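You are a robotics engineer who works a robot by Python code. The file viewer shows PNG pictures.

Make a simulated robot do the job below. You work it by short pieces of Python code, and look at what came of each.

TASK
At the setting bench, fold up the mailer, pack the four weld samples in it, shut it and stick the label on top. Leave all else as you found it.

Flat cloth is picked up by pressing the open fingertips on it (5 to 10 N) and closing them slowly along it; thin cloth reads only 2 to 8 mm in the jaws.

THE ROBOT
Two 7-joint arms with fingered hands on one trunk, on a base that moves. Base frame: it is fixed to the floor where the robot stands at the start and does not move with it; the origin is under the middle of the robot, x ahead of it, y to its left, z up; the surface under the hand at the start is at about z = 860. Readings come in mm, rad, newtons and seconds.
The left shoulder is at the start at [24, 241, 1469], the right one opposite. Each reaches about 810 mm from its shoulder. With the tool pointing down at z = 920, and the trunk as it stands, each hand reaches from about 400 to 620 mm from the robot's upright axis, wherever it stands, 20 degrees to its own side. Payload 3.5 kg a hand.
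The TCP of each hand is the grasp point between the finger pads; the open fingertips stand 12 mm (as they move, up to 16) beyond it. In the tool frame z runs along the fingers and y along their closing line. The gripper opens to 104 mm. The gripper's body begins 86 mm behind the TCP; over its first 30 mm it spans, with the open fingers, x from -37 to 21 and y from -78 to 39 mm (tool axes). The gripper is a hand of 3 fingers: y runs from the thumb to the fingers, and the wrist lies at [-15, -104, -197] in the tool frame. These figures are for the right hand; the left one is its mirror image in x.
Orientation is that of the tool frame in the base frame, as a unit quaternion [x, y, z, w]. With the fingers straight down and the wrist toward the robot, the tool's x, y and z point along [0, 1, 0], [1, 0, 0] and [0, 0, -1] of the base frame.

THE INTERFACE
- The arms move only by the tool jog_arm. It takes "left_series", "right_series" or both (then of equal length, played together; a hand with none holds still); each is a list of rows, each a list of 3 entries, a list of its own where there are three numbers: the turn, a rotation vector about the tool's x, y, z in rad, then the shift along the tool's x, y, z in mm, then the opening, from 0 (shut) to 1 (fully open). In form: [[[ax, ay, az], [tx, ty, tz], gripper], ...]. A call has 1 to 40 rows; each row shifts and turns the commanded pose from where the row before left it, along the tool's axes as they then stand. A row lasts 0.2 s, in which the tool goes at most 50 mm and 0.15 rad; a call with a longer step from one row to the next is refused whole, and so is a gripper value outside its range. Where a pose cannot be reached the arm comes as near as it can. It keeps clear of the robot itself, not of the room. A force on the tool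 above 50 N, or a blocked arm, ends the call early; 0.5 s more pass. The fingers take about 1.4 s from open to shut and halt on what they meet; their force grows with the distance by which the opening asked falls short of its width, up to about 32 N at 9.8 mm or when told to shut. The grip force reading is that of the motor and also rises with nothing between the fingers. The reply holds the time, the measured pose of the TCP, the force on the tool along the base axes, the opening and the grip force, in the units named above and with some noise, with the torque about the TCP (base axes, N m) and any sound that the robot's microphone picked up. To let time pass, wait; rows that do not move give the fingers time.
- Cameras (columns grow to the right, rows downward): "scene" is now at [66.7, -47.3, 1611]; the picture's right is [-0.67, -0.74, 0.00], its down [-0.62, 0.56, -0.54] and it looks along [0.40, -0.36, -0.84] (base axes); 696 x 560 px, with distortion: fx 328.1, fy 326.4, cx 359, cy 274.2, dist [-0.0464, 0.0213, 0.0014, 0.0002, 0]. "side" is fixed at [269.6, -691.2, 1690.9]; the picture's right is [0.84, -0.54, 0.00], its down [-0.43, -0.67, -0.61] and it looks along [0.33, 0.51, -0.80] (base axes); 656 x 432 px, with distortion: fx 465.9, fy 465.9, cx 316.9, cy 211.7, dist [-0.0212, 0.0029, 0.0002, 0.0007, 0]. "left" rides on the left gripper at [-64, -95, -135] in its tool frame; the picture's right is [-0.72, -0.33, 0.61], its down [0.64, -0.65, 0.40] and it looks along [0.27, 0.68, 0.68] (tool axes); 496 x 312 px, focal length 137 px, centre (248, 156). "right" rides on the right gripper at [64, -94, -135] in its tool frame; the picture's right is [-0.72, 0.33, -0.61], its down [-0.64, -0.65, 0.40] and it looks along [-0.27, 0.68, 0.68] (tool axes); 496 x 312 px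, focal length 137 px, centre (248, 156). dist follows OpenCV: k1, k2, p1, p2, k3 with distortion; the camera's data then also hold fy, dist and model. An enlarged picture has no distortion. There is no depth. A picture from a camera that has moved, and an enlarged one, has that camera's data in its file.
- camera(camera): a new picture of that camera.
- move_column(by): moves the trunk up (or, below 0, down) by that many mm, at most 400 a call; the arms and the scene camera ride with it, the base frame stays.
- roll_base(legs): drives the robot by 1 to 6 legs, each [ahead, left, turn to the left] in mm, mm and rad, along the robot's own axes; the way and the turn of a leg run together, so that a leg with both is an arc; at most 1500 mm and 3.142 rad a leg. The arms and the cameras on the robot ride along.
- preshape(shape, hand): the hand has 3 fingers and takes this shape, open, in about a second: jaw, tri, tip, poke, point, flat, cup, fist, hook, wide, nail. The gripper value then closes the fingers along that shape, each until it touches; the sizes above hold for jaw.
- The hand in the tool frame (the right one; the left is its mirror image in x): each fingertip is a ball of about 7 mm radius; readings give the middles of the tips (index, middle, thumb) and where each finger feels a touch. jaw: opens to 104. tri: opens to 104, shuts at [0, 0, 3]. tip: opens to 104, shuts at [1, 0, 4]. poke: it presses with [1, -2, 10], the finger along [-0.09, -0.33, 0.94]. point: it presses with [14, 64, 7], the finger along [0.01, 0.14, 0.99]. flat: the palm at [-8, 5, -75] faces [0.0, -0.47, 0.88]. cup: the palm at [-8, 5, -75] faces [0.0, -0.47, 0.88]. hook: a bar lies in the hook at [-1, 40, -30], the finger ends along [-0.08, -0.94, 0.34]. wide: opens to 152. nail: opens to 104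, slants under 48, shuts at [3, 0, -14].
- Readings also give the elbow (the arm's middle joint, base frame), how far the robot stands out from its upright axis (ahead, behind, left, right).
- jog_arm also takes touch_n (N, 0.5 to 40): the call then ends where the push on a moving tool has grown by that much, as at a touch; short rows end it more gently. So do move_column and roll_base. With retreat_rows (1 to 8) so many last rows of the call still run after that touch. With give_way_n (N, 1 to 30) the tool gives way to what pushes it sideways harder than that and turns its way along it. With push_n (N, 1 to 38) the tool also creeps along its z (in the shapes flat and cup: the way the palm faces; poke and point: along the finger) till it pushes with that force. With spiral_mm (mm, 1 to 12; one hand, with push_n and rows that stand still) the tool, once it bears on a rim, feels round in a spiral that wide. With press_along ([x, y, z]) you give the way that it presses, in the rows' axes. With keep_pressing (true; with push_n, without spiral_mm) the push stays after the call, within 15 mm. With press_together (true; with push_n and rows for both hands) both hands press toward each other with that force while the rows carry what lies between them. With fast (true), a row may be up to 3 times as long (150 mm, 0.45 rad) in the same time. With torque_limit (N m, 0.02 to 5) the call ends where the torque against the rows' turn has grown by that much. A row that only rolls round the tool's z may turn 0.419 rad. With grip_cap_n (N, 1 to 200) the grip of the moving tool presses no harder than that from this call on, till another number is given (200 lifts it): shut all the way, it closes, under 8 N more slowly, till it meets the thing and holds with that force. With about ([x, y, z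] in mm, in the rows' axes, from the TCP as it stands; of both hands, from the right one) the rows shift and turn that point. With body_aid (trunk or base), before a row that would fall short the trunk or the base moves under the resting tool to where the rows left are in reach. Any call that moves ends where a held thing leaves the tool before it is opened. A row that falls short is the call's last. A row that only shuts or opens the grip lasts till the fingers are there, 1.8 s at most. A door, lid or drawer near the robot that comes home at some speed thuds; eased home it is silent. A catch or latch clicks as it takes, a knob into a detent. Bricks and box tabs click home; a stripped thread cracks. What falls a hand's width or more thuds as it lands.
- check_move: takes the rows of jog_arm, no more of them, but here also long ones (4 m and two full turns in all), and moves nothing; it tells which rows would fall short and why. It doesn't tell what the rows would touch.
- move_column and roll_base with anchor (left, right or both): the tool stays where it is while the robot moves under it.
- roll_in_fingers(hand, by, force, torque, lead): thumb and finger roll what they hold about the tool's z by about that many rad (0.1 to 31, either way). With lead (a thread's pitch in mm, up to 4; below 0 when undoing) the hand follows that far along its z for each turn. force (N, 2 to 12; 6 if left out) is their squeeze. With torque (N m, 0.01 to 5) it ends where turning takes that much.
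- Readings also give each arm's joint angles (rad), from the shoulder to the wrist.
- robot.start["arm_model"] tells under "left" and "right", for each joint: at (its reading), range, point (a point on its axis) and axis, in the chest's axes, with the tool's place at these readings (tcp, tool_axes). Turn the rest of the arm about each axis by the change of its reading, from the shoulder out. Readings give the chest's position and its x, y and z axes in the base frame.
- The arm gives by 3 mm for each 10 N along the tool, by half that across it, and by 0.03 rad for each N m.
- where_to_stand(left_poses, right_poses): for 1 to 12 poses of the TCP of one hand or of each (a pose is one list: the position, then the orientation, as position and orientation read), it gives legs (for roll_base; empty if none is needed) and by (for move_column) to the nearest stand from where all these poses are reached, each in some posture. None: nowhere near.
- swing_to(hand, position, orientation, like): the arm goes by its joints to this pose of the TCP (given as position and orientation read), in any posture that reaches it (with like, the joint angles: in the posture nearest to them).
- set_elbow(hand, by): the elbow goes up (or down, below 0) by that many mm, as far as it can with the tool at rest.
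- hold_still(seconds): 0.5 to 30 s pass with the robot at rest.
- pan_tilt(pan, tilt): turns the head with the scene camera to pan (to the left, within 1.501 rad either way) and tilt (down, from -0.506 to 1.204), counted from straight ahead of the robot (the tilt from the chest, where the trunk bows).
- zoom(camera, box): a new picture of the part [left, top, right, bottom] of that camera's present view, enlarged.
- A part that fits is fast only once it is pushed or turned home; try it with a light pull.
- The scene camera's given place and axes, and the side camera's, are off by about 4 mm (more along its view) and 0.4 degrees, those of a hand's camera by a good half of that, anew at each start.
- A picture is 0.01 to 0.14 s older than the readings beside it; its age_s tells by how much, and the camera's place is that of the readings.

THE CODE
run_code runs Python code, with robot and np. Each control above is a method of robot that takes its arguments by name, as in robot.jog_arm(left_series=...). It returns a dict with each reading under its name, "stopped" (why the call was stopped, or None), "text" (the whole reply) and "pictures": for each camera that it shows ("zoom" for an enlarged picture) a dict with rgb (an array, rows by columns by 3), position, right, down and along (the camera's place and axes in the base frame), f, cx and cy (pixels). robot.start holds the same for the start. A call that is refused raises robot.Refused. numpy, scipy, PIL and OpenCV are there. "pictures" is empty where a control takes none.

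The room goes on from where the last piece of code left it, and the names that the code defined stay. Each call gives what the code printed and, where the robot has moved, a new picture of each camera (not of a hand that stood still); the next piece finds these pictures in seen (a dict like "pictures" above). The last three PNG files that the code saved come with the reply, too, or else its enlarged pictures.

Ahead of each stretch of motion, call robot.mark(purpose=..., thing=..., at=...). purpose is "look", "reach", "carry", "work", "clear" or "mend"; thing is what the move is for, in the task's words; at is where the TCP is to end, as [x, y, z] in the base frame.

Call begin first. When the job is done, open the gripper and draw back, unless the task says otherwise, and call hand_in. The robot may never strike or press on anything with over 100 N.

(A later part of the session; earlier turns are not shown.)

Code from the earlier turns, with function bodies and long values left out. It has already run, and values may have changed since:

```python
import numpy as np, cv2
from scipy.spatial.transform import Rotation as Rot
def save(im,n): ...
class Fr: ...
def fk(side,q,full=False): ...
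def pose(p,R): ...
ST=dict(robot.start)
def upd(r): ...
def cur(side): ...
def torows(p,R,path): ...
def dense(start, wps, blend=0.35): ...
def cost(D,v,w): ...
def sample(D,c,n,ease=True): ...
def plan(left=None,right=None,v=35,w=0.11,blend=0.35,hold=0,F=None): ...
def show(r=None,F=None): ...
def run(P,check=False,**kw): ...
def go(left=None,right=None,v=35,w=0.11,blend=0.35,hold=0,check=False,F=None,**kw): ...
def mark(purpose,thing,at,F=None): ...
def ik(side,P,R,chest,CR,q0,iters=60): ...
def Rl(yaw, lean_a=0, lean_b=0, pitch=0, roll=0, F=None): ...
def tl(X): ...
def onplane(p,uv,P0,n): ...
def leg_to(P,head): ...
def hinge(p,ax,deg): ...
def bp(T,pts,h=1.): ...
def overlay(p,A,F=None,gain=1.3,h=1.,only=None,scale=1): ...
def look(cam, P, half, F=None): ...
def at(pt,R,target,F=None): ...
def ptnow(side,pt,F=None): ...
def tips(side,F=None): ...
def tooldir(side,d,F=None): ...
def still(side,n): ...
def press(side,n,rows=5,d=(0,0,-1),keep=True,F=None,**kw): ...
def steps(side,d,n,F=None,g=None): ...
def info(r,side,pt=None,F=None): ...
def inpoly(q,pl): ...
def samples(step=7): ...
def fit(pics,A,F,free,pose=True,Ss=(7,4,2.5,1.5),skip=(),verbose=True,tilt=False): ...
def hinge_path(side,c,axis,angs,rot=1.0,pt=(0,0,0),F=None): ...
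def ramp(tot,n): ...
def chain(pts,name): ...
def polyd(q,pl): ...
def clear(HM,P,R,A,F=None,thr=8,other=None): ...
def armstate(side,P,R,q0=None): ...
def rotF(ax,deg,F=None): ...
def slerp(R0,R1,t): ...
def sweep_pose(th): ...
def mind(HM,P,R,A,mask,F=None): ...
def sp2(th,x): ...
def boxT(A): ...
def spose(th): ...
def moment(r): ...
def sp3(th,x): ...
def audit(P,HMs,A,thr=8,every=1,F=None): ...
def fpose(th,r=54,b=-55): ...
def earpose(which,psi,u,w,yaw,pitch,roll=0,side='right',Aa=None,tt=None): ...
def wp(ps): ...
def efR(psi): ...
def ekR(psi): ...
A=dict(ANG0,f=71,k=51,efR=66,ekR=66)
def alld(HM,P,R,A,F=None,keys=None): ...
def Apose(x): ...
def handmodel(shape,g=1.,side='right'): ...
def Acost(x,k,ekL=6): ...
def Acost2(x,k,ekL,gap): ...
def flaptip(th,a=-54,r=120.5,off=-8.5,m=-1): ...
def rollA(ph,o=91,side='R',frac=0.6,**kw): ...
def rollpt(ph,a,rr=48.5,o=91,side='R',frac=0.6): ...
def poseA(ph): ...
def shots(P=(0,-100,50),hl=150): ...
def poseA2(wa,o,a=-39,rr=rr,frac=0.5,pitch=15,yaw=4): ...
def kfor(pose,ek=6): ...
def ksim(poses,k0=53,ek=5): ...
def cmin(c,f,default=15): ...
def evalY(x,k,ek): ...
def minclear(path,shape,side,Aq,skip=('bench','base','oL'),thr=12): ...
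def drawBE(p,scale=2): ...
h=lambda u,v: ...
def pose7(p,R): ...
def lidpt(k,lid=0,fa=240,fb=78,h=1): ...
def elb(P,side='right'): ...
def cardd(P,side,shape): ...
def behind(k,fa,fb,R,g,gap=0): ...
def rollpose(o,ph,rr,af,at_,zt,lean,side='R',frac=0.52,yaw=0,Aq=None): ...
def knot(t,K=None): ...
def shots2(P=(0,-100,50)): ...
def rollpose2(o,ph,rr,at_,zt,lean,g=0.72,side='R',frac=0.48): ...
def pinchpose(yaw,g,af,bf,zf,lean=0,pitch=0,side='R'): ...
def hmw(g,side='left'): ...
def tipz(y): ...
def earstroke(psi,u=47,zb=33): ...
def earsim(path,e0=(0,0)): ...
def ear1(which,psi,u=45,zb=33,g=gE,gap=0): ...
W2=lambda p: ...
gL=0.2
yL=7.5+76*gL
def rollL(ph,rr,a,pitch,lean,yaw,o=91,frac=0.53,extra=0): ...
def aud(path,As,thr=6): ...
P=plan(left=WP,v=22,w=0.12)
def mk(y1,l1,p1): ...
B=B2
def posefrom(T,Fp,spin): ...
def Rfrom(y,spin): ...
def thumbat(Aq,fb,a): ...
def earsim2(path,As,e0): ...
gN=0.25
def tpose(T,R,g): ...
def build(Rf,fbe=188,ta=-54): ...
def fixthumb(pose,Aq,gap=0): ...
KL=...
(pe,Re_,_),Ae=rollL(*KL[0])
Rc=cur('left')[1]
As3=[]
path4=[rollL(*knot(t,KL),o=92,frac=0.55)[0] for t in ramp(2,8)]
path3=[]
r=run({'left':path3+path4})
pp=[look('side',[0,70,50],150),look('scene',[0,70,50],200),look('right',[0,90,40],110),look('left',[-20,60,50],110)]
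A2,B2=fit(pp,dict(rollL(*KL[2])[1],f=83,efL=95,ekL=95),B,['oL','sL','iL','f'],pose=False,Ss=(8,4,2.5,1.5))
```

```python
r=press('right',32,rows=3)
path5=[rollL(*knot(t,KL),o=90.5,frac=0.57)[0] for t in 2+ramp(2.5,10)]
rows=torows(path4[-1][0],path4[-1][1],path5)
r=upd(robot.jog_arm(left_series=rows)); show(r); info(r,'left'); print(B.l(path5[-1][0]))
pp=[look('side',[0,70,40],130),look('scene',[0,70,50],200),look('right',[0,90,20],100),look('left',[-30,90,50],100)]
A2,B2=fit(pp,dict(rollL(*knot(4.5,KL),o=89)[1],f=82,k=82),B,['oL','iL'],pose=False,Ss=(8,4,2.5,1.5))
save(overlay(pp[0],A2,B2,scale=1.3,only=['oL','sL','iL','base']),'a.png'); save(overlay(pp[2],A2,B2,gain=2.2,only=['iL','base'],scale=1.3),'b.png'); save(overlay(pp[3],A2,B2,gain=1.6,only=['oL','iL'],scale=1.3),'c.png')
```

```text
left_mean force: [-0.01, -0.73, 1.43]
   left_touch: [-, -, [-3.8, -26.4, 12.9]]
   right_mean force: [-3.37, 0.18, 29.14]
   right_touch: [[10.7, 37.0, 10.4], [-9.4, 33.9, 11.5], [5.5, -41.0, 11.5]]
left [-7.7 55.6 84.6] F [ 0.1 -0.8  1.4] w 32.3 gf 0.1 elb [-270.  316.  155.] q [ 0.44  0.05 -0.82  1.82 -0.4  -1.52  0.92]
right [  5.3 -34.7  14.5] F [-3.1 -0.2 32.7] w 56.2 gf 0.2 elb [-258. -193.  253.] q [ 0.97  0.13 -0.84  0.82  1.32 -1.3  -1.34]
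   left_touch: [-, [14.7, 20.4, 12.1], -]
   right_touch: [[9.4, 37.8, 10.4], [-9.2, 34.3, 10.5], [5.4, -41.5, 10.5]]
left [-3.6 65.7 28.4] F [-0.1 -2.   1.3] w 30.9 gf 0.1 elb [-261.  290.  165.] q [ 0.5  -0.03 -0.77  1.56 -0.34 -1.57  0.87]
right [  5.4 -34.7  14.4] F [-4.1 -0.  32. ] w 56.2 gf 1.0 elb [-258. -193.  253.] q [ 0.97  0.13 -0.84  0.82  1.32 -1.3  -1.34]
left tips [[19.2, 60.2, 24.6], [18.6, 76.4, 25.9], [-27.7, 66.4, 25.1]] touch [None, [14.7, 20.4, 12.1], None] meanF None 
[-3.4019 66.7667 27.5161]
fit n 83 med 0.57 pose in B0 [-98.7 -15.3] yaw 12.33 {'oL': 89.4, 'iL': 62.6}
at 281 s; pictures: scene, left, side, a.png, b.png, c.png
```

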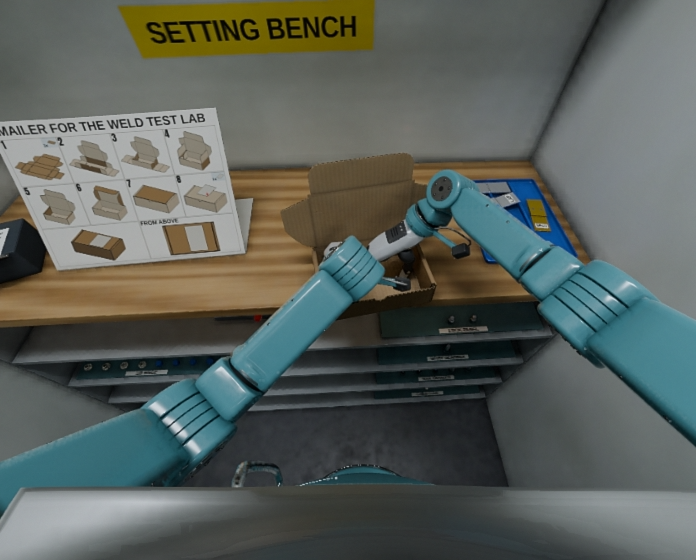

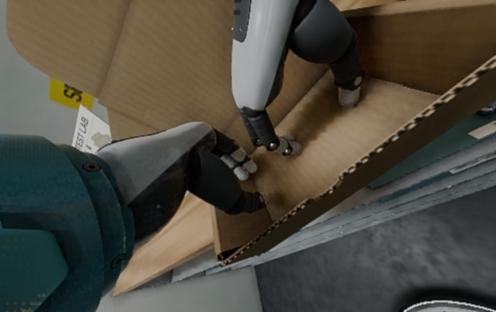

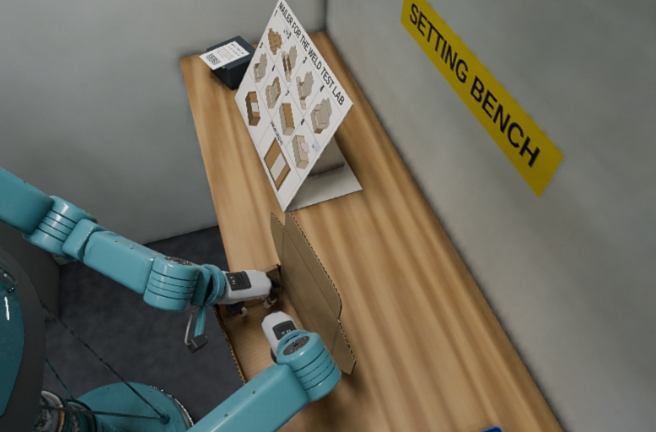

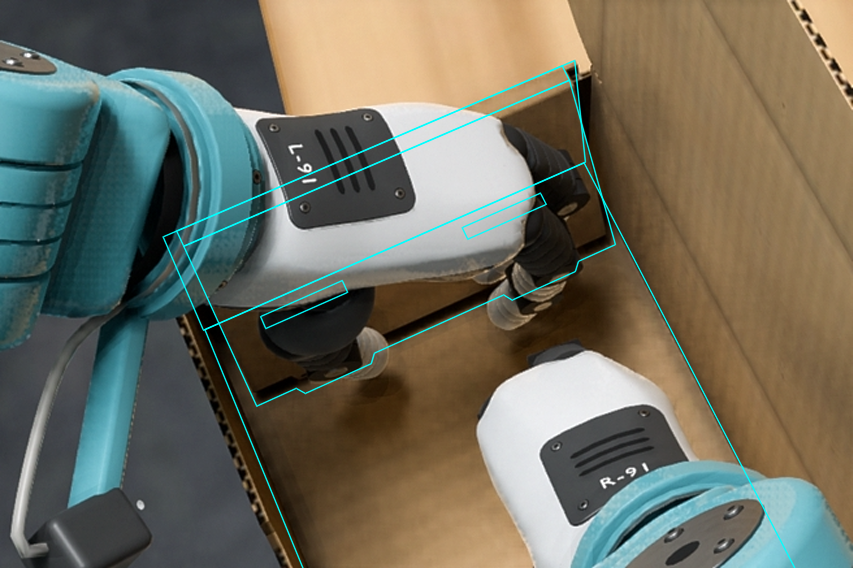

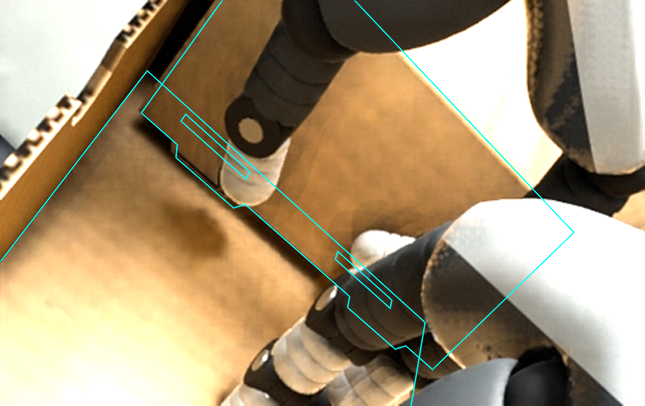

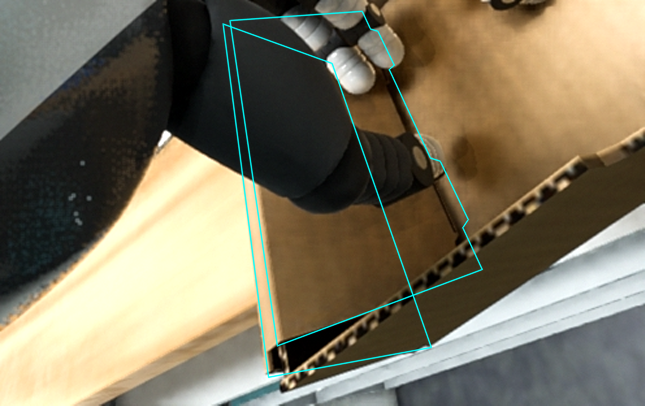

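```python
Rp_=Rl(0,0,-14,0); path6=[]
for t in ramp(1,10):
    R=slerp(path5[-1][1],Rp_,min(1,t*1.6)); path6.append((B.w(at([11,yL,4],R,[19,78+21*t,np.interp(t,[0,0.5,1],[25,17,16])])),R,gL))
mark('work','mailer (press the left tabs into their slots)',B.l(path6[-1][0]))
rows=torows(path5[-1][0],path5[-1][1],path6)
r=upd(robot.jog_arm(left_series=rows,touch_n=13)); show(r); info(r,'left'); print(r['text'].split('head pan')[-1])
pp=[look('side',[0,70,40],130),look('scene',[0,30,50],220),look('right',[-30,100,5],45),look('side',[0,-60,50],200)]
A2,B2=fit([pp[0],pp[1],pp[3]],dict(A,oL=88,sL=90,iL=90,efL=90,ekL=90,f=82,k=82),B,['oL'],Ss=(4,2.5,1.5))
save(overlay(pp[0],A2,B2,scale=1.3,only=['oL','iL','base']),'a.png'); save(overlay(pp[2],A2,B2,gain=2.4,only=['base'],scale=1.5),'b.png')
```

```text
STOPPED: stopped in row 10 (left hand): the force on the tool changed by as much as was asked; the commanded pose now lies on the row's line, as far along as the tool got
   left_touch: [-, [16.6, 20.7, 12.0], -]
   right_touch: [[9.9, 36.9, 10.9], [-10.1, 34.3, 10.5], [4.7, -39.9, 11.4]]
left [-2.8 75.3 23.7] F [-0.8 -3.8  0.4] w 29.7 gf 0.1 elb [-245.  286.  177.] q [ 0.57 -0.01 -0.85  1.5  -0.3  -1.64  0.89]
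right [  5.4 -34.6  14.4] F [-3.6 -0.3 31.3] w 56.2 gf 1.0 elb [-259. -191.  256.] q [ 0.97  0.13 -0.84  0.82  1.32 -1.3  -1.34]
left tips [[20.0, 70.3, 18.9], [19.8, 88.5, 22.0], [-27.0, 76.3, 20.9]] touch [None, [16.6, 20.7, 12.0], None] meanF None 
, tilt: [0.002, 0.949]
stopped in row 10 (left hand): the force on the tool changed by as much as was asked; the commanded pose now lies on the row's line, as far along as the tool got
fit n 77 med 0.37 pose in B0 [-100.7  -16.7] yaw 12.99 {'oL': 88.1}
at 283 s; pictures: scene, left, side, a.png, b.png
```

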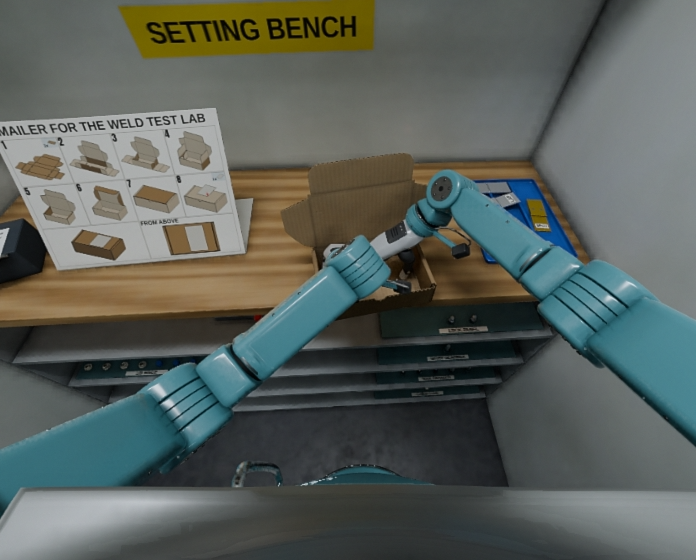

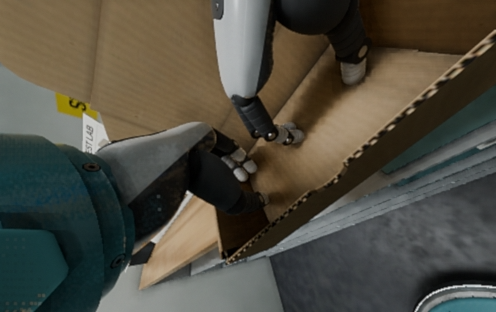

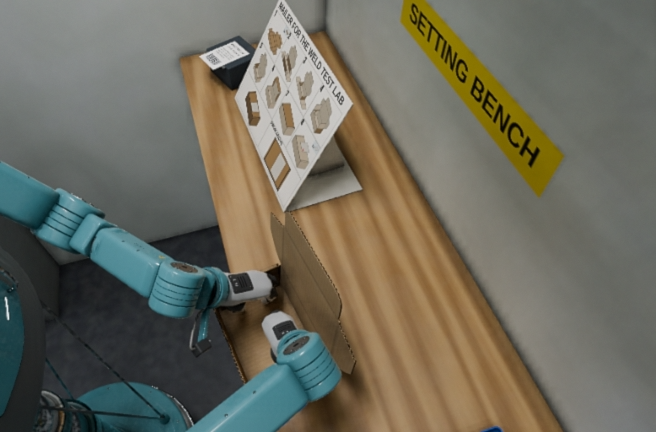

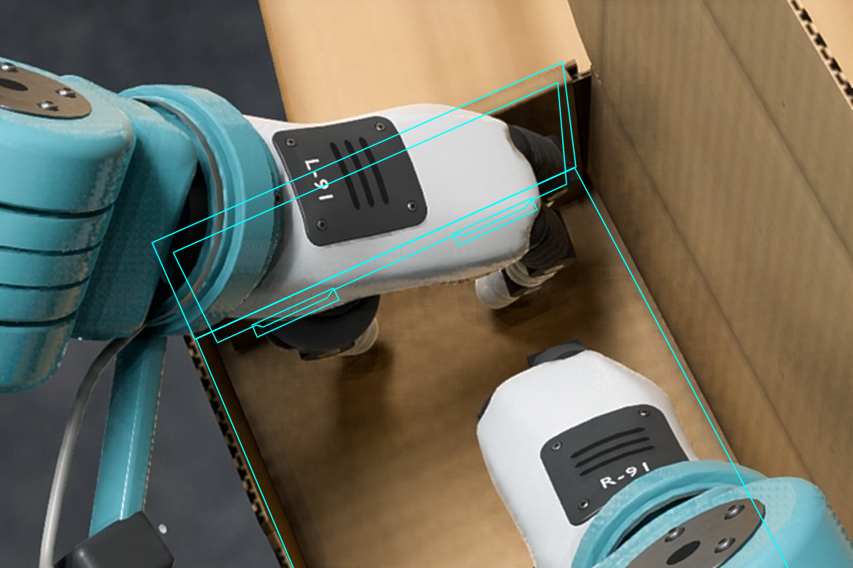

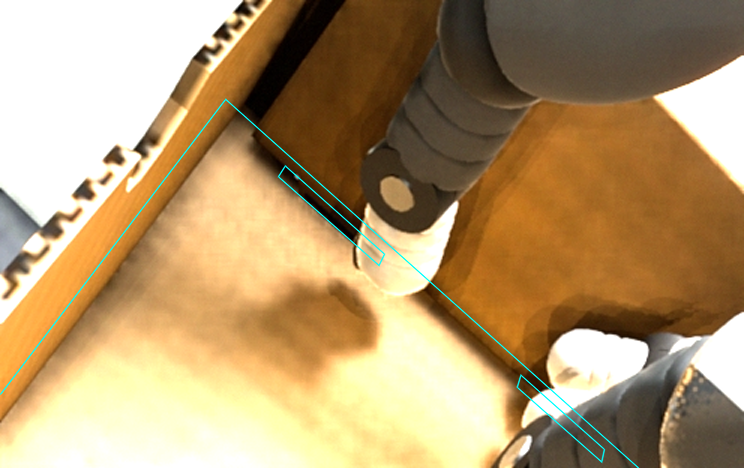

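```python
A.update(oL=89,sL=90,iL=86,efL=90,ekL=90,f=82,k=82)
p1=look('right',[-40,100,5],28); p2=look('left',[-45,95,8],30); p3=look('left',[0,-100,20],75)
save(overlay(p1,A,B,gain=2.4,only=['base'],scale=2),'a.png'); save(overlay(p2,A,B,gain=2.6,only=['base'],scale=2),'b.png'); save(overlay(p3,A,B,gain=2.2,only=['base'],scale=2),'c.png')
```

```text
at 283 s; pictures: a.png, b.png, c.png
```

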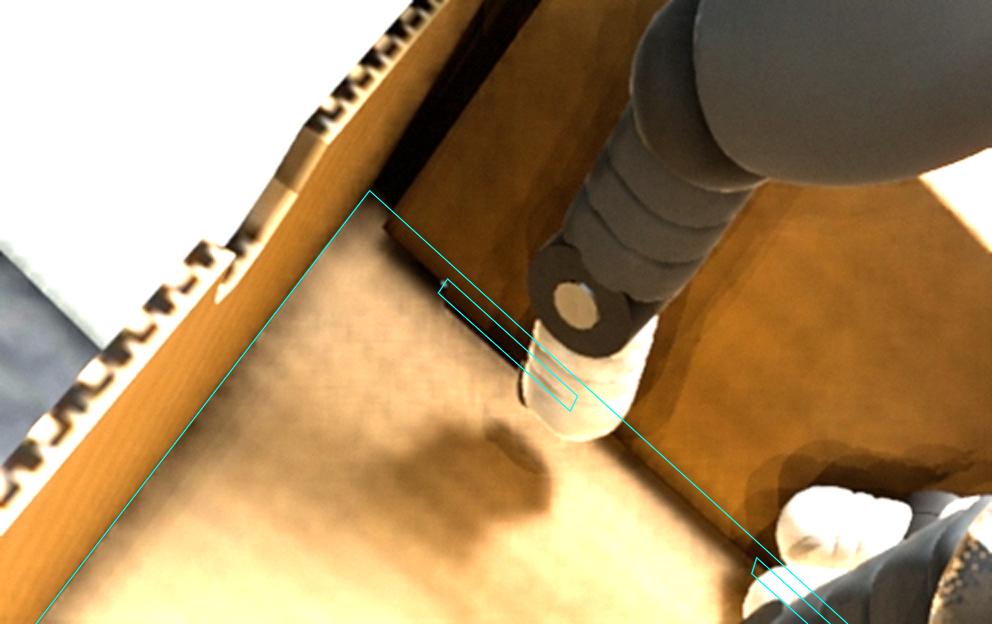

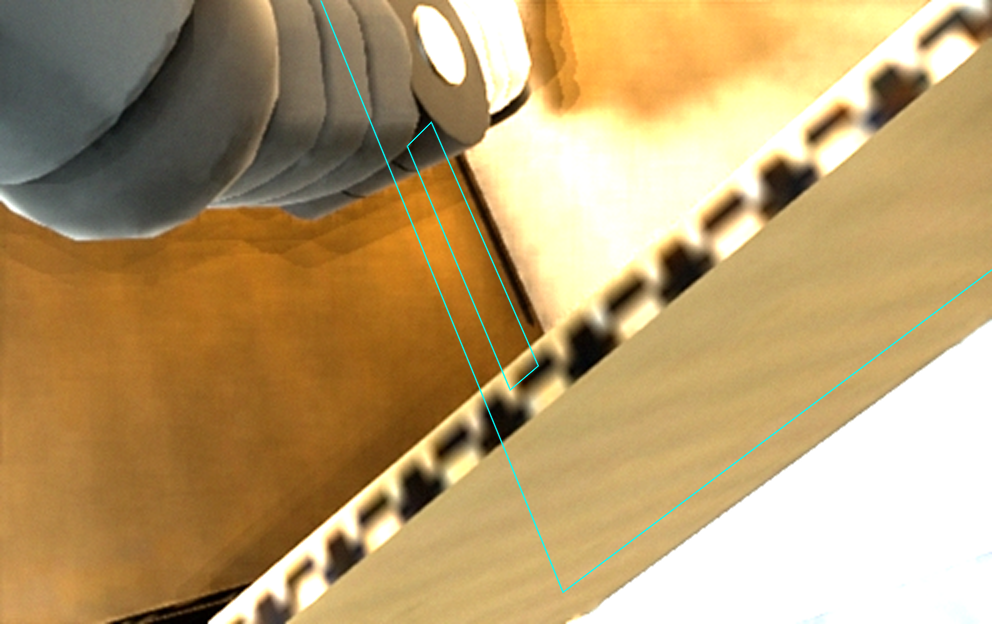

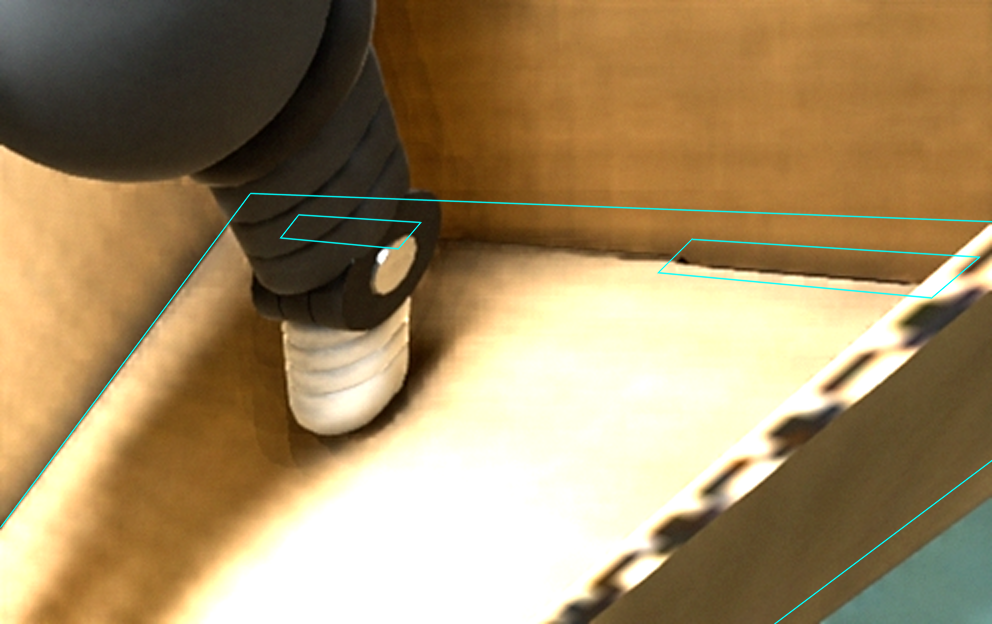

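```python
Rp2=Rl(0,0,-14,3)
path7=[(B.w(at([11,yL,4],Rp2,[21,b_,z_])),Rp2,gL) for b_,z_ in((91,23),(94,23),(96.5,22.5),(97,20),(97,17.5),(97,15.5))]
r=run({'left':path7}); show(r); info(r,'left')
r=press('left',18,rows=4); info(r,'left'); print(r['text'].split('head pan')[-1])
p1=look('right',[-40,100,5],28); p2=look('left',[-45,95,8],30)
save(overlay(p1,A,B,gain=2.4,only=['base'],scale=2),'a.png'); save(overlay(p2,A,B,gain=2.6,only=['base'],scale=2),'b.png')
```

```text
left_touch: [-, [14.6, 20.1, 9.9], -]
   right_touch: [[10.3, 36.9, 11.0], [-9.1, 34.0, 11.5], [4.4, -40.3, 10.7]]
left [-1.6 82.8 18.2] F [ 0.1 -8.6  3.6] w 31.2 gf 0.0 elb [-247.  296.  167.] q [ 0.54  0.02 -0.87  1.52 -0.34 -1.62  0.91]
right [  5.5 -34.9  14.4] F [-3.1  1.  31.6] w 56.3 gf 0.0 elb [-259. -191.  256.] q [ 0.97  0.12 -0.84  0.82  1.32 -1.3  -1.34]
left tips [[21.3, 77.7, 14.3], [19.1, 93.7, 19.0], [-25.6, 83.8, 14.5]] touch [None, [14.6, 20.1, 9.9], None] meanF None 
   left_mean force: [-2.67, -6.86, 14.36]
   left_touch: [-, [16.1, 20.8, 10.7], [-3.1, -26.2, 11.8]]
   right_mean force: [-2.27, 0.37, 30.39]
   right_touch: [[9.9, 37.9, 10.9], [-8.0, 34.7, 10.8], [5.5, -40.4, 10.2]]
left [-2.6 82.  17.2] F [-3.2 -7.2 17.9] w 31.6 gf 0.1 elb [-249.  294.  167.] q [ 0.54  0.01 -0.86  1.5  -0.34 -1.61  0.92]
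right [  5.2 -34.9  14.4] F [-1.3  1.1 29.4] w 56.3 gf 0.6 elb [-259. -191.  256.] q [ 0.97  0.12 -0.84  0.81  1.32 -1.29 -1.34]
left tips [[20.3, 77.1, 13.2], [20.8, 93.7, 16.9], [-25.3, 84.2, 13.4]] touch [None, [16.1, 20.8, 10.7], [-3.1, -26.2, 11.8]] meanF [-1.93 -7.1  14.36] 
, tilt: [0.002, 0.949]
at 286 s; pictures: scene, left, side, a.png, b.png
```

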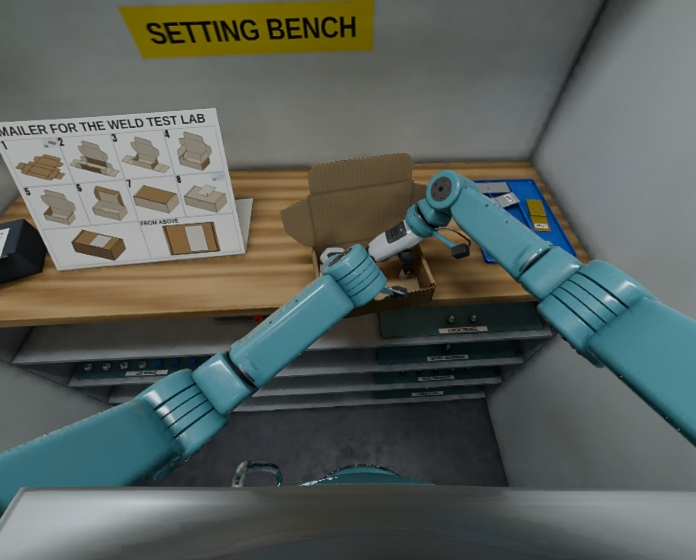

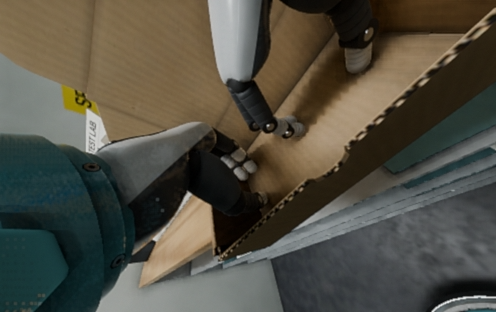

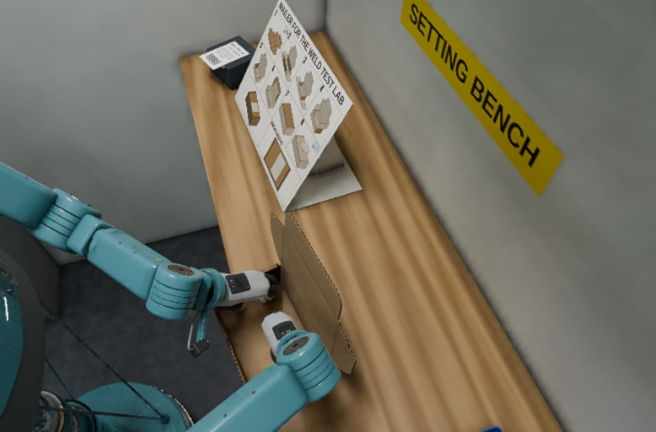

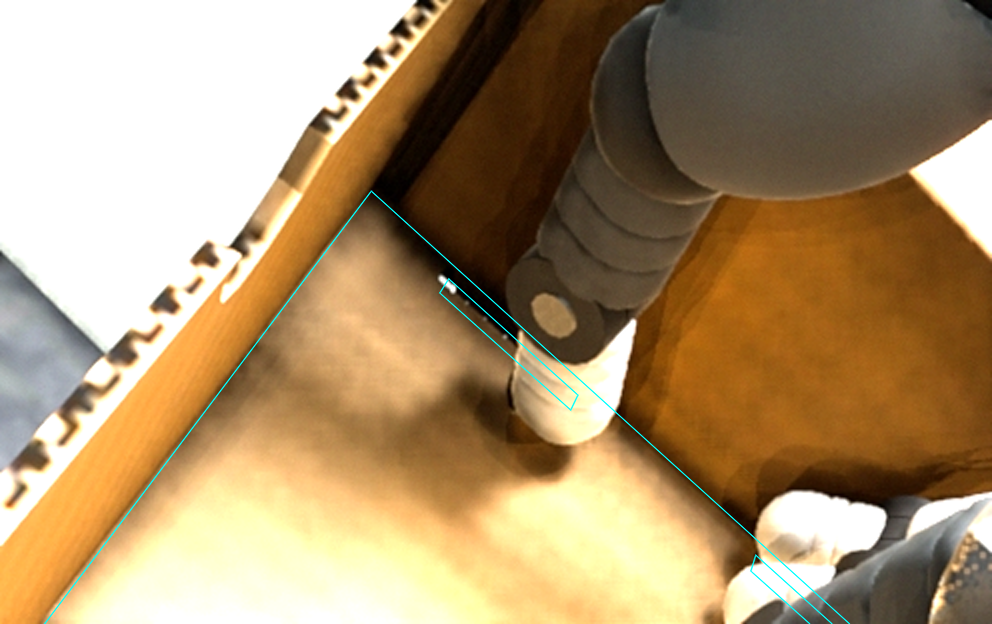

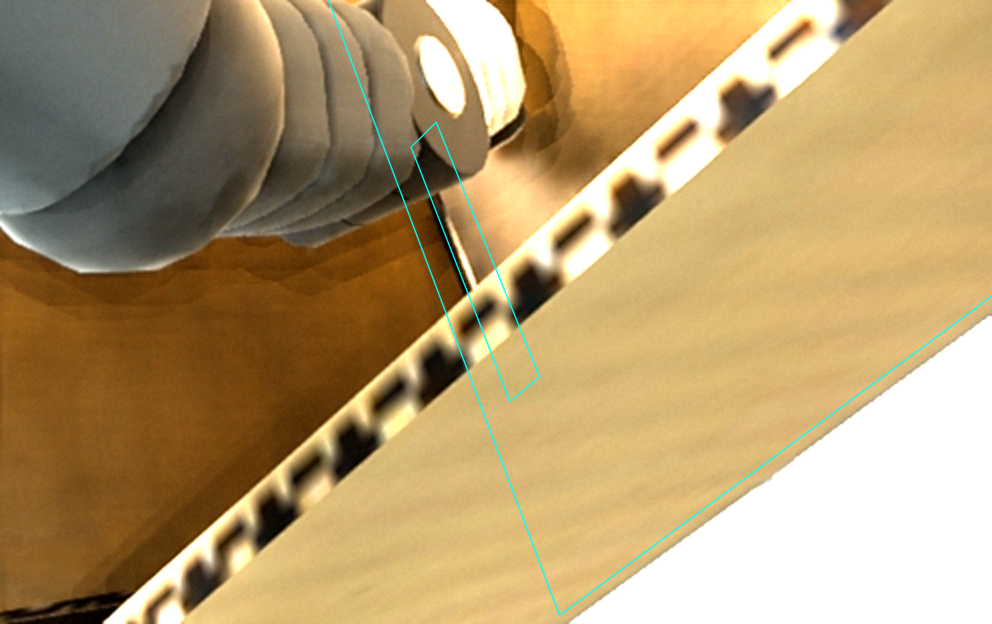

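```python
import inspect
p1=look('scene',(0,30,30),170,B)
p2=look('side',(0,30,50),200,B)
save(p1['rgb'],'a.png'); save(p2['rgb'],'b.png')
pl=robot.camera(camera='left')['pictures']['left']; save(cv2.resize(pl['rgb'],None,fx=2,fy=2,interpolation=cv2.INTER_CUBIC),'c.png')
```

```text
at 286 s; pictures: a.png, b.png, c.png
```

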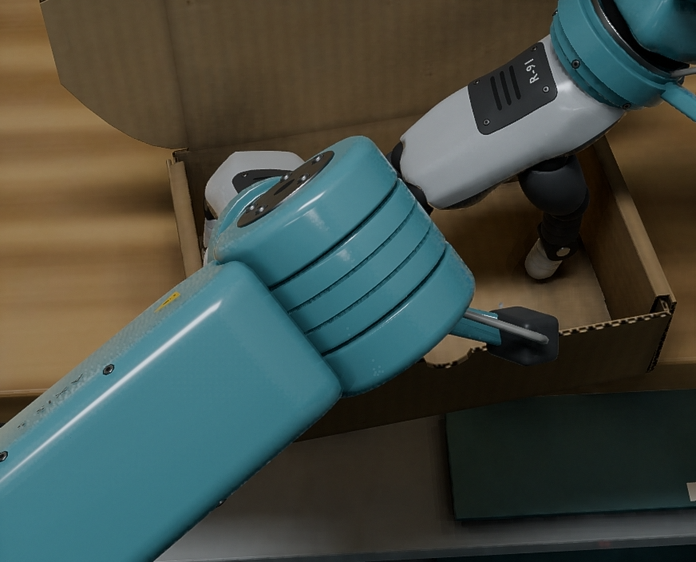

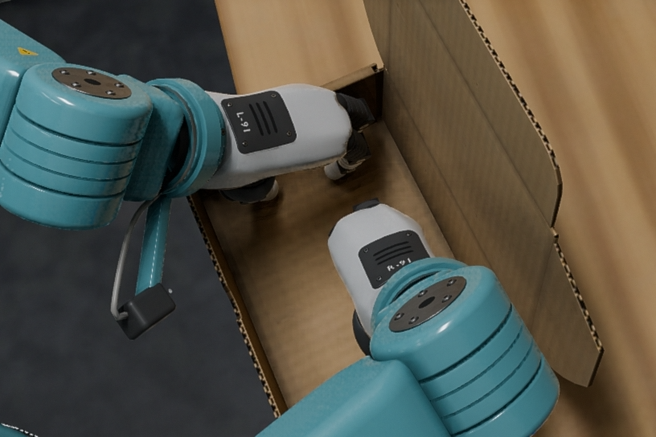

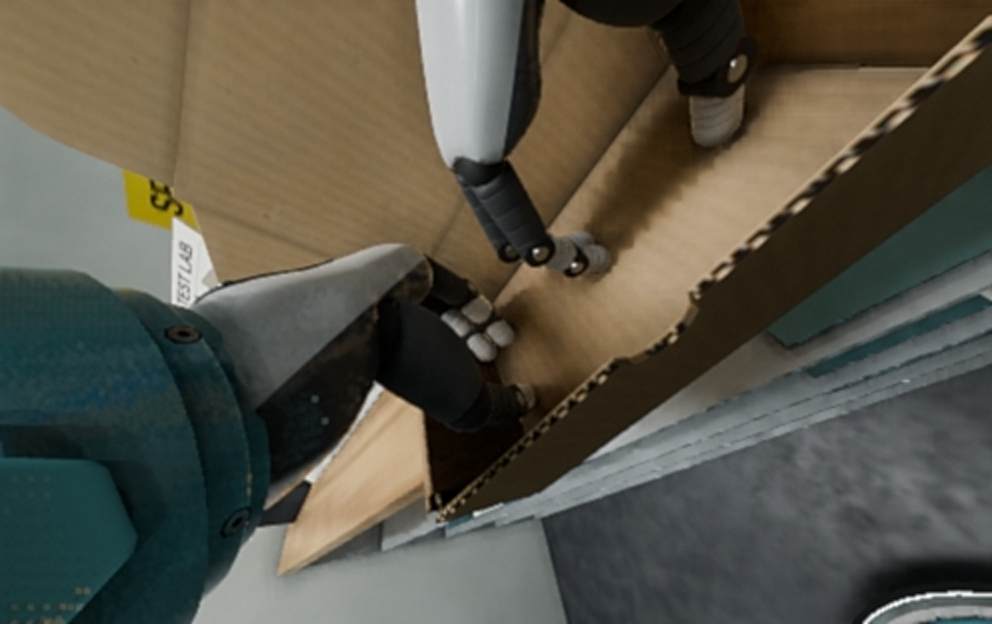

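```python
print(tips('left'),tips('right'))
show()
```

```text
[[ 20.3  77.1  13.2]
 [ 20.8  93.7  16.9]
 [-25.3  84.2  13.4]] [[  2.5   0.8  11.9]
 [ 18.8  -1.1  11.6]
 [  0.1 -71.1  11.1]]
left [-2.6 82.  17.2] F [-3.2 -7.2 17.9] w 31.6 gf 0.1 elb [-249.  294.  167.] q [ 0.54  0.01 -0.86  1.5  -0.34 -1.61  0.92]
right [  5.2 -34.9  14.4] F [-1.3  1.1 29.4] w 56.3 gf 0.6 elb [-259. -191.  256.] q [ 0.97  0.12 -0.84  0.81  1.32 -1.29 -1.34]
at 286 s; pictures: none, as the robot has not moved
```

```python
HL=(hmw(0.2),)+cur('left')
def armpts(side,q):
    p,T,pts,axs=fk(side,q,True); return pts@np.array(ST['chest axes'])+np.array(ST['chest position'])
res=[]
q0=ST['right_joint angles']
for g in (0.0,0.3,0.6,1.0):
  HM=handmodel('jaw',g,'right'); y=7.5+52*g
  for yaw in (60,75,90,105,120):
    for pitch in (-15,0,15,30):
      for la in (-15,0,15):
        R=Rl(yaw,la,0,pitch); Rb=B.R.T@R
        balls=np.array([[6,y,3.5],[-11,y,4.]])@Rb.T; j=np.argmin(balls[:,2]+0.0)
        for ac in (30,42,54):
            for j in (0,1):
                if balls[j,2]>balls[1-j,2]+1 and abs(balls[j,1]-balls[1-j,1])<6: continue
                pos=np.array([ac,103,74])-balls[j]
                c=clear(HM,B.w(pos),R,A,thr=30,other=HL)
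                hh=min([v for k,v in c.items() if k.startswith('hands')]+[40])
                ll=min([v for k,v in c.items() if k.split('/')[-1] in('lid','dL','dR','k','tuck')]+[30])
                if hh>6 and ll>3:
                    q,e,el=armstate('right',B.w(pos),R,q0)
                    res.append((min(hh,ll+8),hh,ll,round(e),g,yaw,pitch,la,ac,j,pos.round(0).tolist(),q.round(2).tolist()))
res.sort(key=lambda x:-x[0])
print(len(res))
for r_ in [x for x in res if x[3]<5][:25]: print(r_)
print()
for r_ in res[:15]: print(r_)
```

```text
18
(9.2, 9.2, 6.2, 0, 1.0, 60, 0, -15, 54, 1, [17.0, 57.0, 88.0], [1.1, -0.06, -0.89, 0.82, 1.17, -1.33, -0.58])
(9.2, 9.2, 13.5, 0, 1.0, 75, -15, 0, 54, 1, [29.0, 51.0, 93.0], [1.18, -0.12, -1.0, 0.79, 1.08, -1.37, -0.8])
(7.9, 7.9, 14.0, 0, 0.6, 75, 15, 0, 54, 1, [33.0, 69.0, 68.0], [0.93, 0.01, -0.75, 0.9, 1.36, -1.12, -1.15])
(6.6, 6.6, 8.2, 0, 0.6, 75, 30, -15, 54, 1, [31.0, 72.0, 64.0], [1.06, -0.12, -0.59, 0.35, 1.61, -1.24, -1.43])
(6.5, 6.5, 17.7, 0, 0.3, 120, -15, 15, 30, 0, [43.0, 87.0, 87.0], [1.22, -0.24, -1.1, 0.68, 1.12, -1.34, -1.56])
(6.5, 6.5, 21.3, 0, 0.6, 90, 0, 0, 30, 1, [19.0, 64.0, 78.0], [1.11, -0.09, -0.88, 0.73, 1.3, -1.34, -1.23])
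(6.5, 6.5, 22.0, 0, 0.6, 90, 0, 15, 30, 0, [35.0, 64.0, 79.0], [0.99, 0.03, -0.91, 1.06, 1.17, -1.17, -1.19])
(6.5, 6.5, 22.5, 0, 0.6, 105, -15, 15, 30, 0, [41.0, 69.0, 91.0], [1.16, -0.11, -1.07, 0.9, 1.07, -1.31, -1.25])
(6.5, 6.5, 14.4, 0, 0.6, 105, 0, 15, 30, 0, [44.0, 67.0, 81.0], [1.13, -0.1, -0.92, 0.74, 1.27, -1.29, -1.55])
(6.5, 6.5, 6.9, 0, 0.6, 120, -15, 15, 30, 0, [49.0, 74.0, 93.0], [1.23, -0.22, -1.08, 0.67, 1.13, -1.36, -1.59])
(6.5, 6.5, 21.1, 0, 1.0, 60, -15, -15, 30, 1, [-1.0, 60.0, 102.0], [1.24, -0.21, -0.97, 0.59, 1.12, -1.49, -0.55])
(6.2, 6.2, 5.3, 0, 0.6, 90, 0, 0, 30, 0, [36.0, 64.0, 78.0], [1.21, -0.2, -0.86, 0.43, 1.32, -1.31, -1.39])
(6.2, 6.2, 20.7, 0, 0.6, 120, -15, 15, 30, 1, [35.0, 66.0, 90.0], [1.18, -0.13, -1.1, 0.86, 1.12, -1.39, -1.51])
(6.1, 6.1, 8.4, 0, 0.6, 90, -15, 0, 30, 0, [36.0, 67.0, 87.0], [1.33, -0.37, -0.97, 0.22, 1.2, -1.32, -1.3])
(6.1, 6.1, 11.9, 0, 1.0, 60, 15, -15, 54, 1, [14.0, 58.0, 73.0], [0.91, 0.08, -0.79, 1.06, 1.23, -1.16, -0.63])
(6.1, 6.1, 9.1, 0, 1.0, 90, -15, 0, 30, 0, [36.0, 46.0, 93.0], [1.27, -0.23, -0.99, 0.48, 1.18, -1.39, -1.21])

(9.2, 9.2, 6.2, 0, 1.0, 60, 0, -15, 54, 1, [17.0, 57.0, 88.0], [1.1, -0.06, -0.89, 0.82, 1.17, -1.33, -0.58])
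(9.2, 9.2, 13.5, 0, 1.0, 75, -15, 0, 54, 1, [29.0, 51.0, 93.0], [1.18, -0.12, -1.0, 0.79, 1.08, -1.37, -0.8])
(7.9, 7.9, 14.0, 0, 0.6, 75, 15, 0, 54, 1, [33.0, 69.0, 68.0], [0.93, 0.01, -0.75, 0.9, 1.36, -1.12, -1.15])
(6.6, 6.6, 8.2, 0, 0.6, 75, 30, -15, 54, 1, [31.0, 72.0, 64.0], [1.06, -0.12, -0.59, 0.35, 1.61, -1.24, -1.43])
(6.5, 6.5, 17.7, 0, 0.3, 120, -15, 15, 30, 0, [43.0, 87.0, 87.0], [1.22, -0.24, -1.1, 0.68, 1.12, -1.34, -1.56])
(6.5, 6.5, 6.0, 7, 0.3, 120, 0, 15, 30, 0, [45.0, 86.0, 82.0], [1.24, -0.27, -0.95, 0.41, 1.31, -1.37, -1.87])
(6.5, 6.5, 21.3, 0, 0.6, 90, 0, 0, 30, 1, [19.0, 64.0, 78.0], [1.11, -0.09, -0.88, 0.73, 1.3, -1.34, -1.23])
(6.5, 6.5, 22.0, 0, 0.6, 90, 0, 15, 30, 0, [35.0, 64.0, 79.0], [0.99, 0.03, -0.91, 1.06, 1.17, -1.17, -1.19])
(6.5, 6.5, 9.4, 37, 0.6, 105, -15, 0, 30, 1, [29.0, 65.0, 88.0], [1.32, -0.35, -0.99, 0.29, 1.21, -1.42, -1.51])
(6.5, 6.5, 22.5, 0, 0.6, 105, -15, 15, 30, 0, [41.0, 69.0, 91.0], [1.16, -0.11, -1.07, 0.9, 1.07, -1.31, -1.25])
(6.5, 6.5, 14.4, 0, 0.6, 105, 0, 15, 30, 0, [44.0, 67.0, 81.0], [1.13, -0.1, -0.92, 0.74, 1.27, -1.29, -1.55])
(6.5, 6.5, 6.9, 0, 0.6, 120, -15, 15, 30, 0, [49.0, 74.0, 93.0], [1.23, -0.22, -1.08, 0.67, 1.13, -1.36, -1.59])
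(6.5, 6.5, 21.1, 0, 1.0, 60, -15, -15, 30, 1, [-1.0, 60.0, 102.0], [1.24, -0.21, -0.97, 0.59, 1.12, -1.49, -0.55])
(6.2, 6.2, 5.3, 0, 0.6, 90, 0, 0, 30, 0, [36.0, 64.0, 78.0], [1.21, -0.2, -0.86, 0.43, 1.32, -1.31, -1.39])
(6.2, 6.2, 20.7, 0, 0.6, 120, -15, 15, 30, 1, [35.0, 66.0, 90.0], [1.18, -0.13, -1.1, 0.86, 1.12, -1.39, -1.51])
at 286 s; pictures: none, as the robot has not moved
```

```python
def rpose(g,yaw,pitch,la,ac,bc,zc):
    y=7.5+52*g; R=Rl(yaw,la,0,pitch); Rb=B.R.T@R
    balls=np.array([[6,y,3.5],[-11,y,4.]])@Rb.T
    pos=np.array([ac,bc,zc])-balls[1]; return pos,R,balls+pos
for g,yaw,pitch,la,ac in [(1,80,-5,0,57),(1,75,-10,0,57),(1,80,0,3,57),(0.8,80,0,0,57),(1,85,-5,5,57),(1,70,0,-5,57),(1,75,0,0,57),(1,90,0,8,57)]:
    pos,R,bl=rpose(g,yaw,pitch,la,ac,104,75)
    HM=handmodel('jaw',g,'right'); c=clear(HM,B.w(pos),R,A,thr=20,other=HL)
    # non-finger clearance
    m=~np.isin(HM[2],['index','middle','indextip','middletip']); HM2=(HM[0][m],HM[1][m],HM[2][m])
    c2=clear(HM2,B.w(pos),R,A,thr=-99,other=HL)
    q,e,el=armstate('right',B.w(pos),R,q0)
    print((g,yaw,pitch,la),pos.round(0),bl.round(1).tolist(),'e',round(e),q.round(2),el.round(0)); print('    ',{k:v for k,v in c.items() if k.split('/')[-1] not in('sL','iL','oL','ekL','efL')},c2)
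    p0,R0=cur('right'); rows=torows(p0,R0,[(B.w([20,-30,110]),R,g),(B.w(pos+[0,0,35]),R,g),(B.w(pos),R,g),(B.w(pos-[0,0,8]),R,g)])
    print('    ',robot.check_move(right_series=rows)['text'])
```

```text
(1, 80, -5, 0) [36. 48. 84.] [[40.3, 107.0, 75.5], [57.0, 104.0, 75.0]] e 0 [ 1.14 -0.08 -0.91  0.76  1.21 -1.3  -1.03] [-226. -138.  300.]
     {'collar/tuck': 16.4, 'hands index/middle': 9.2, 'middle/dL': 11.5, 'middle/k': 17.1, 'middle/lid': 13.5, 'middletip/dL': 11.2, 'middletip/k': 13.2, 'middletip/lid': 12.4} {'hands thumb/palm': 30.8}
     every row is in reach
right fingertips at the last pose, as now bent (base frame): [[422.0, -293.0, 913.0], [437.0, -298.0, 913.0], [406.0, -364.0, 920.0]]
(1, 75, -10, 0) [31. 51. 89.] [[40.6, 108.5, 75.5], [57.0, 104.0, 75.0]] e 0 [ 1.14 -0.08 -0.96  0.83  1.12 -1.32 -0.83] [-226. -137.  301.]
     {'hands indextip/middle': 10.7, 'middle/dL': 11.0, 'middle/k': 16.7, 'middle/lid': 13.4, 'middletip/dL': 11.2, 'middletip/k': 13.2, 'middletip/lid': 12.4} {'hands cam/wrist': 23.0}
     every row is in reach
right fingertips at the last pose, as now bent (base frame): [[420.0, -291.0, 915.0], [435.0, -297.0, 915.0], [399.0, -359.0, 928.0]]
(1, 80, 0, 3) [36. 47. 78.] [[40.3, 107.0, 74.6], [57.0, 104.0, 75.0]] e 0 [ 1.06 -0.   -0.88  0.88  1.23 -1.24 -1.06] [-239. -158.  278.]
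     {'hands index/middle': 5.6, 'middle/dL': 12.0, 'middle/k': 17.5, 'middle/lid': 13.8, 'middletip/dL': 11.2, 'middletip/k': 13.2, 'middletip/lid': 12.4} {'hands thumb/palm': 27.2}
     every row is in reach
right fingertips at the last pose, as now bent (base frame): [[421.0, -294.0, 910.0], [437.0, -298.0, 910.0], [406.0, -364.0, 910.0]]
(0.8, 80, 0, 0) [38. 58. 79.] [[40.3, 107.0, 75.5], [57.0, 104.0, 75.0]] e 0 [ 1.1  -0.07 -0.87  0.74  1.25 -1.26 -1.09] [-230. -138.  293.]
     {'collar/tuck': 15.5, 'hands indextip/middle': 9.2, 'middle/dL': 11.4, 'middle/k': 16.9, 'middle/lid': 13.7, 'middletip/dL': 11.2, 'middletip/k': 13.2, 'middletip/lid': 12.4, 'palm/lid': 19.5} {'hands thumb/palm': 20.7}
     every row is in reach
right fingertips at the last pose, as now bent (base frame): [[424.0, -284.0, 911.0], [440.0, -288.0, 911.0], [409.0, -354.0, 911.0]]
(1, 85, -5, 5) [40. 46. 83.] [[40.1, 105.5, 74.0], [57.0, 104.0, 75.0]] e 0 [ 1.11 -0.05 -0.92  0.82  1.2  -1.28 -1.11] [-230. -146.  293.]
     {'hands index/middle': 6.6, 'middle/dL': 12.3, 'middle/k': 17.7, 'middle/lid': 14.3, 'middletip/dL': 11.2, 'middletip/k': 13.2, 'middletip/lid': 12.4} {'hands palm/palm': 29.8}
     every row is in reach
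right fingertips at the last pose, as now bent (base frame): [[423.0, -295.0, 911.0], [439.0, -298.0, 913.0], [413.0, -367.0, 918.0]]
(1, 70, 0, -5) [27. 52. 82.] [[41.1, 109.8, 76.9], [57.0, 104.0, 75.0]] e 0 [ 1.06 -0.02 -0.88  0.89  1.19 -1.27 -0.81] [-238. -155.  280.]
     {'hands index/middle': 10.8, 'middle/dL': 10.2, 'middle/k': 16.6, 'middle/lid': 12.0, 'middletip/dL': 11.2, 'middletip/k': 13.2, 'middletip/lid': 12.4} {'hands thumb/palm': 22.1}
     every row is in reach
right fingertips at the last pose, as now bent (base frame): [[419.0, -289.0, 913.0], [433.0, -297.0, 912.0], [392.0, -356.0, 915.0]]
(1, 75, 0, 0) [31. 49. 79.] [[40.6, 108.4, 75.5], [57.0, 104.0, 75.0]] e 0 [ 1.05  0.   -0.88  0.92  1.2  -1.24 -0.93] [-241. -160.  275.]
     {'hands index/middle': 8.0, 'middle/dL': 11.5, 'middle/k': 17.2, 'middle/lid': 13.3, 'middletip/dL': 11.2, 'middletip/k': 13.2, 'middletip/lid': 12.4} {'hands thumb/palm': 24.0}
     every row is in reach
right fingertips at the last pose, as now bent (base frame): [[420.0, -292.0, 911.0], [435.0, -297.0, 911.0], [399.0, -360.0, 911.0]]
(1, 90, 0, 8) [46. 44. 77.] [[40.1, 104.0, 73.1], [57.0, 104.0, 75.0]] e 0 [ 1.1  -0.04 -0.87  0.77  1.27 -1.26 -1.32] [-232. -148.  289.]
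     {'collar/tuck': 16.2, 'hands index/middle': 1.6, 'middle/dL': 12.9, 'middle/k': 18.1, 'middle/lid': 14.6, 'middletip/dL': 11.2, 'middletip/k': 13.2, 'middletip/lid': 12.4} {'hands palm/palm': 25.9}
     every row is in reach
right fingertips at the last pose, as now bent (base frame): [[425.0, -297.0, 908.0], [441.0, -299.0, 911.0], [422.0, -369.0, 909.0]]
at 286 s; pictures: scene, side
```

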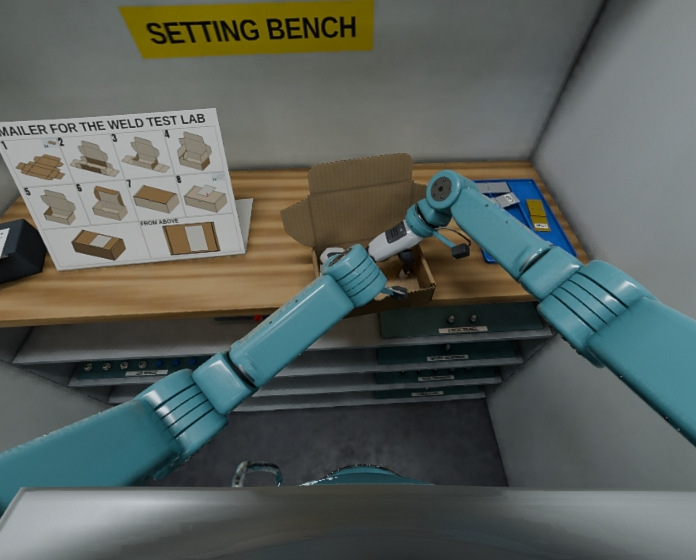

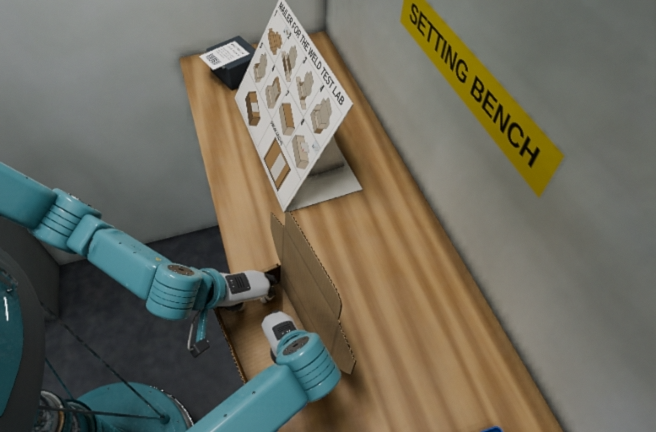

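```python
posP,RP,bl=rpose(1,80,-7,0,57,104,75); print(posP,bl)
p0,R0=cur('right'); b0=B.l(p0)
P=plan(right=[(b0+[8,-3,50],R0,0.7),((32,-20,112),slerp(R0,RP,.7),1.0),(posP+[0,0,30],RP,1.0),(posP+[0,0,14],RP,1.0)],v=35)
q=ST['right_joint angles']
for p,R,g in P['right']:
    q,e,el=armstate('right',p,R,q)
    print(B.l(p).round(0),round(g,2),round(e),clear(handmodel('jaw',g,'right'),p,R,A,thr=14,other=HL))
```

```text
[35.9967 48.2309 86.2214] [[ 40.2688 107.012   75.4963]
 [ 57.     104.      75.    ]]
Traceback (most recent call last):
  File "code155", line 3, in <module>
    P=plan(right=[(b0+[8,-3,50],R0,0.7),((32,-20,112),slerp(R0,RP,.7),1.0),(posP+[0,0,30],RP,1.0),(posP+[0,0,14],RP,1.0)],v=35)
  File "code12", line 48, in plan
    D=dense((p,R,G[s_]),W,blend); Ds[s_]=(D,cost(D,v,w))
                                            ~~~~^^^^^^^
  File "code12", line 29, in cost
    def cost(D,v,w): return np.r_[0,np.cumsum([max(np.linalg.norm(b[0]-a[0])/v,ang(a[1],b[1])/w,abs(b[2]-a[2])/0.14,1e-9) for a,b in zip(D,D[1:])])]
                                                                               ~~~^^^^^^^^^^^
TypeError: 'numpy.float64' object is not callable
at 286 s; pictures: none, as the robot has not moved
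```

```python
def ang(R0,R1): return float(np.linalg.norm(Rot.from_matrix(R0.T@R1).as_rotvec()))
P=plan(right=[(b0+[8,-3,50],R0,0.7),((32,-20,112),slerp(R0,RP,.7),1.0),(posP+[0,0,30],RP,1.0),(posP+[0,0,14],RP,1.0)],v=35)
q=ST['right_joint angles']
for p,R,g in P['right']:
    q,e,el=armstate('right',p,R,q)
    print(B.l(p).round(0),round(g,2),round(e),clear(handmodel('jaw',g,'right'),p,R,A,thr=14,other=HL))
```

```text
[  7. -36.  28.] 0.59 0 {'hands middle/palm': 25.5, 'thumb/iR': 12.9, 'thumb/sR': 12.9}
[ 11. -37.  53.] 0.67 0 {'hands middle/palm': 17.8, 'thumb/iR': 10.3, 'thumb/sR': 10.3, 'thumbtip/iR': 13.7}
[ 18. -33.  78.] 0.78 0 {'hands middle/palm': 15.9}
[ 26. -26.  97.] 0.9 0 {'hands index/palm': 7.0}
[ 33.  -6. 112.] 1.0 0 {'hands indextip/palm': 0.6}
[ 35.  23. 115.] 1.0 0 {'hands indextip/middle': -3.3}
[ 36.  48. 114.] 1.0 0 {'hands indextip/middle': 16.0}
[ 36.  48. 100.] 1.0 0 {'hands indextip/middle': 12.8, 'middle/dL': 13.4, 'middletip/dL': 13.2}
at 286 s; pictures: none, as the robot has not moved
```

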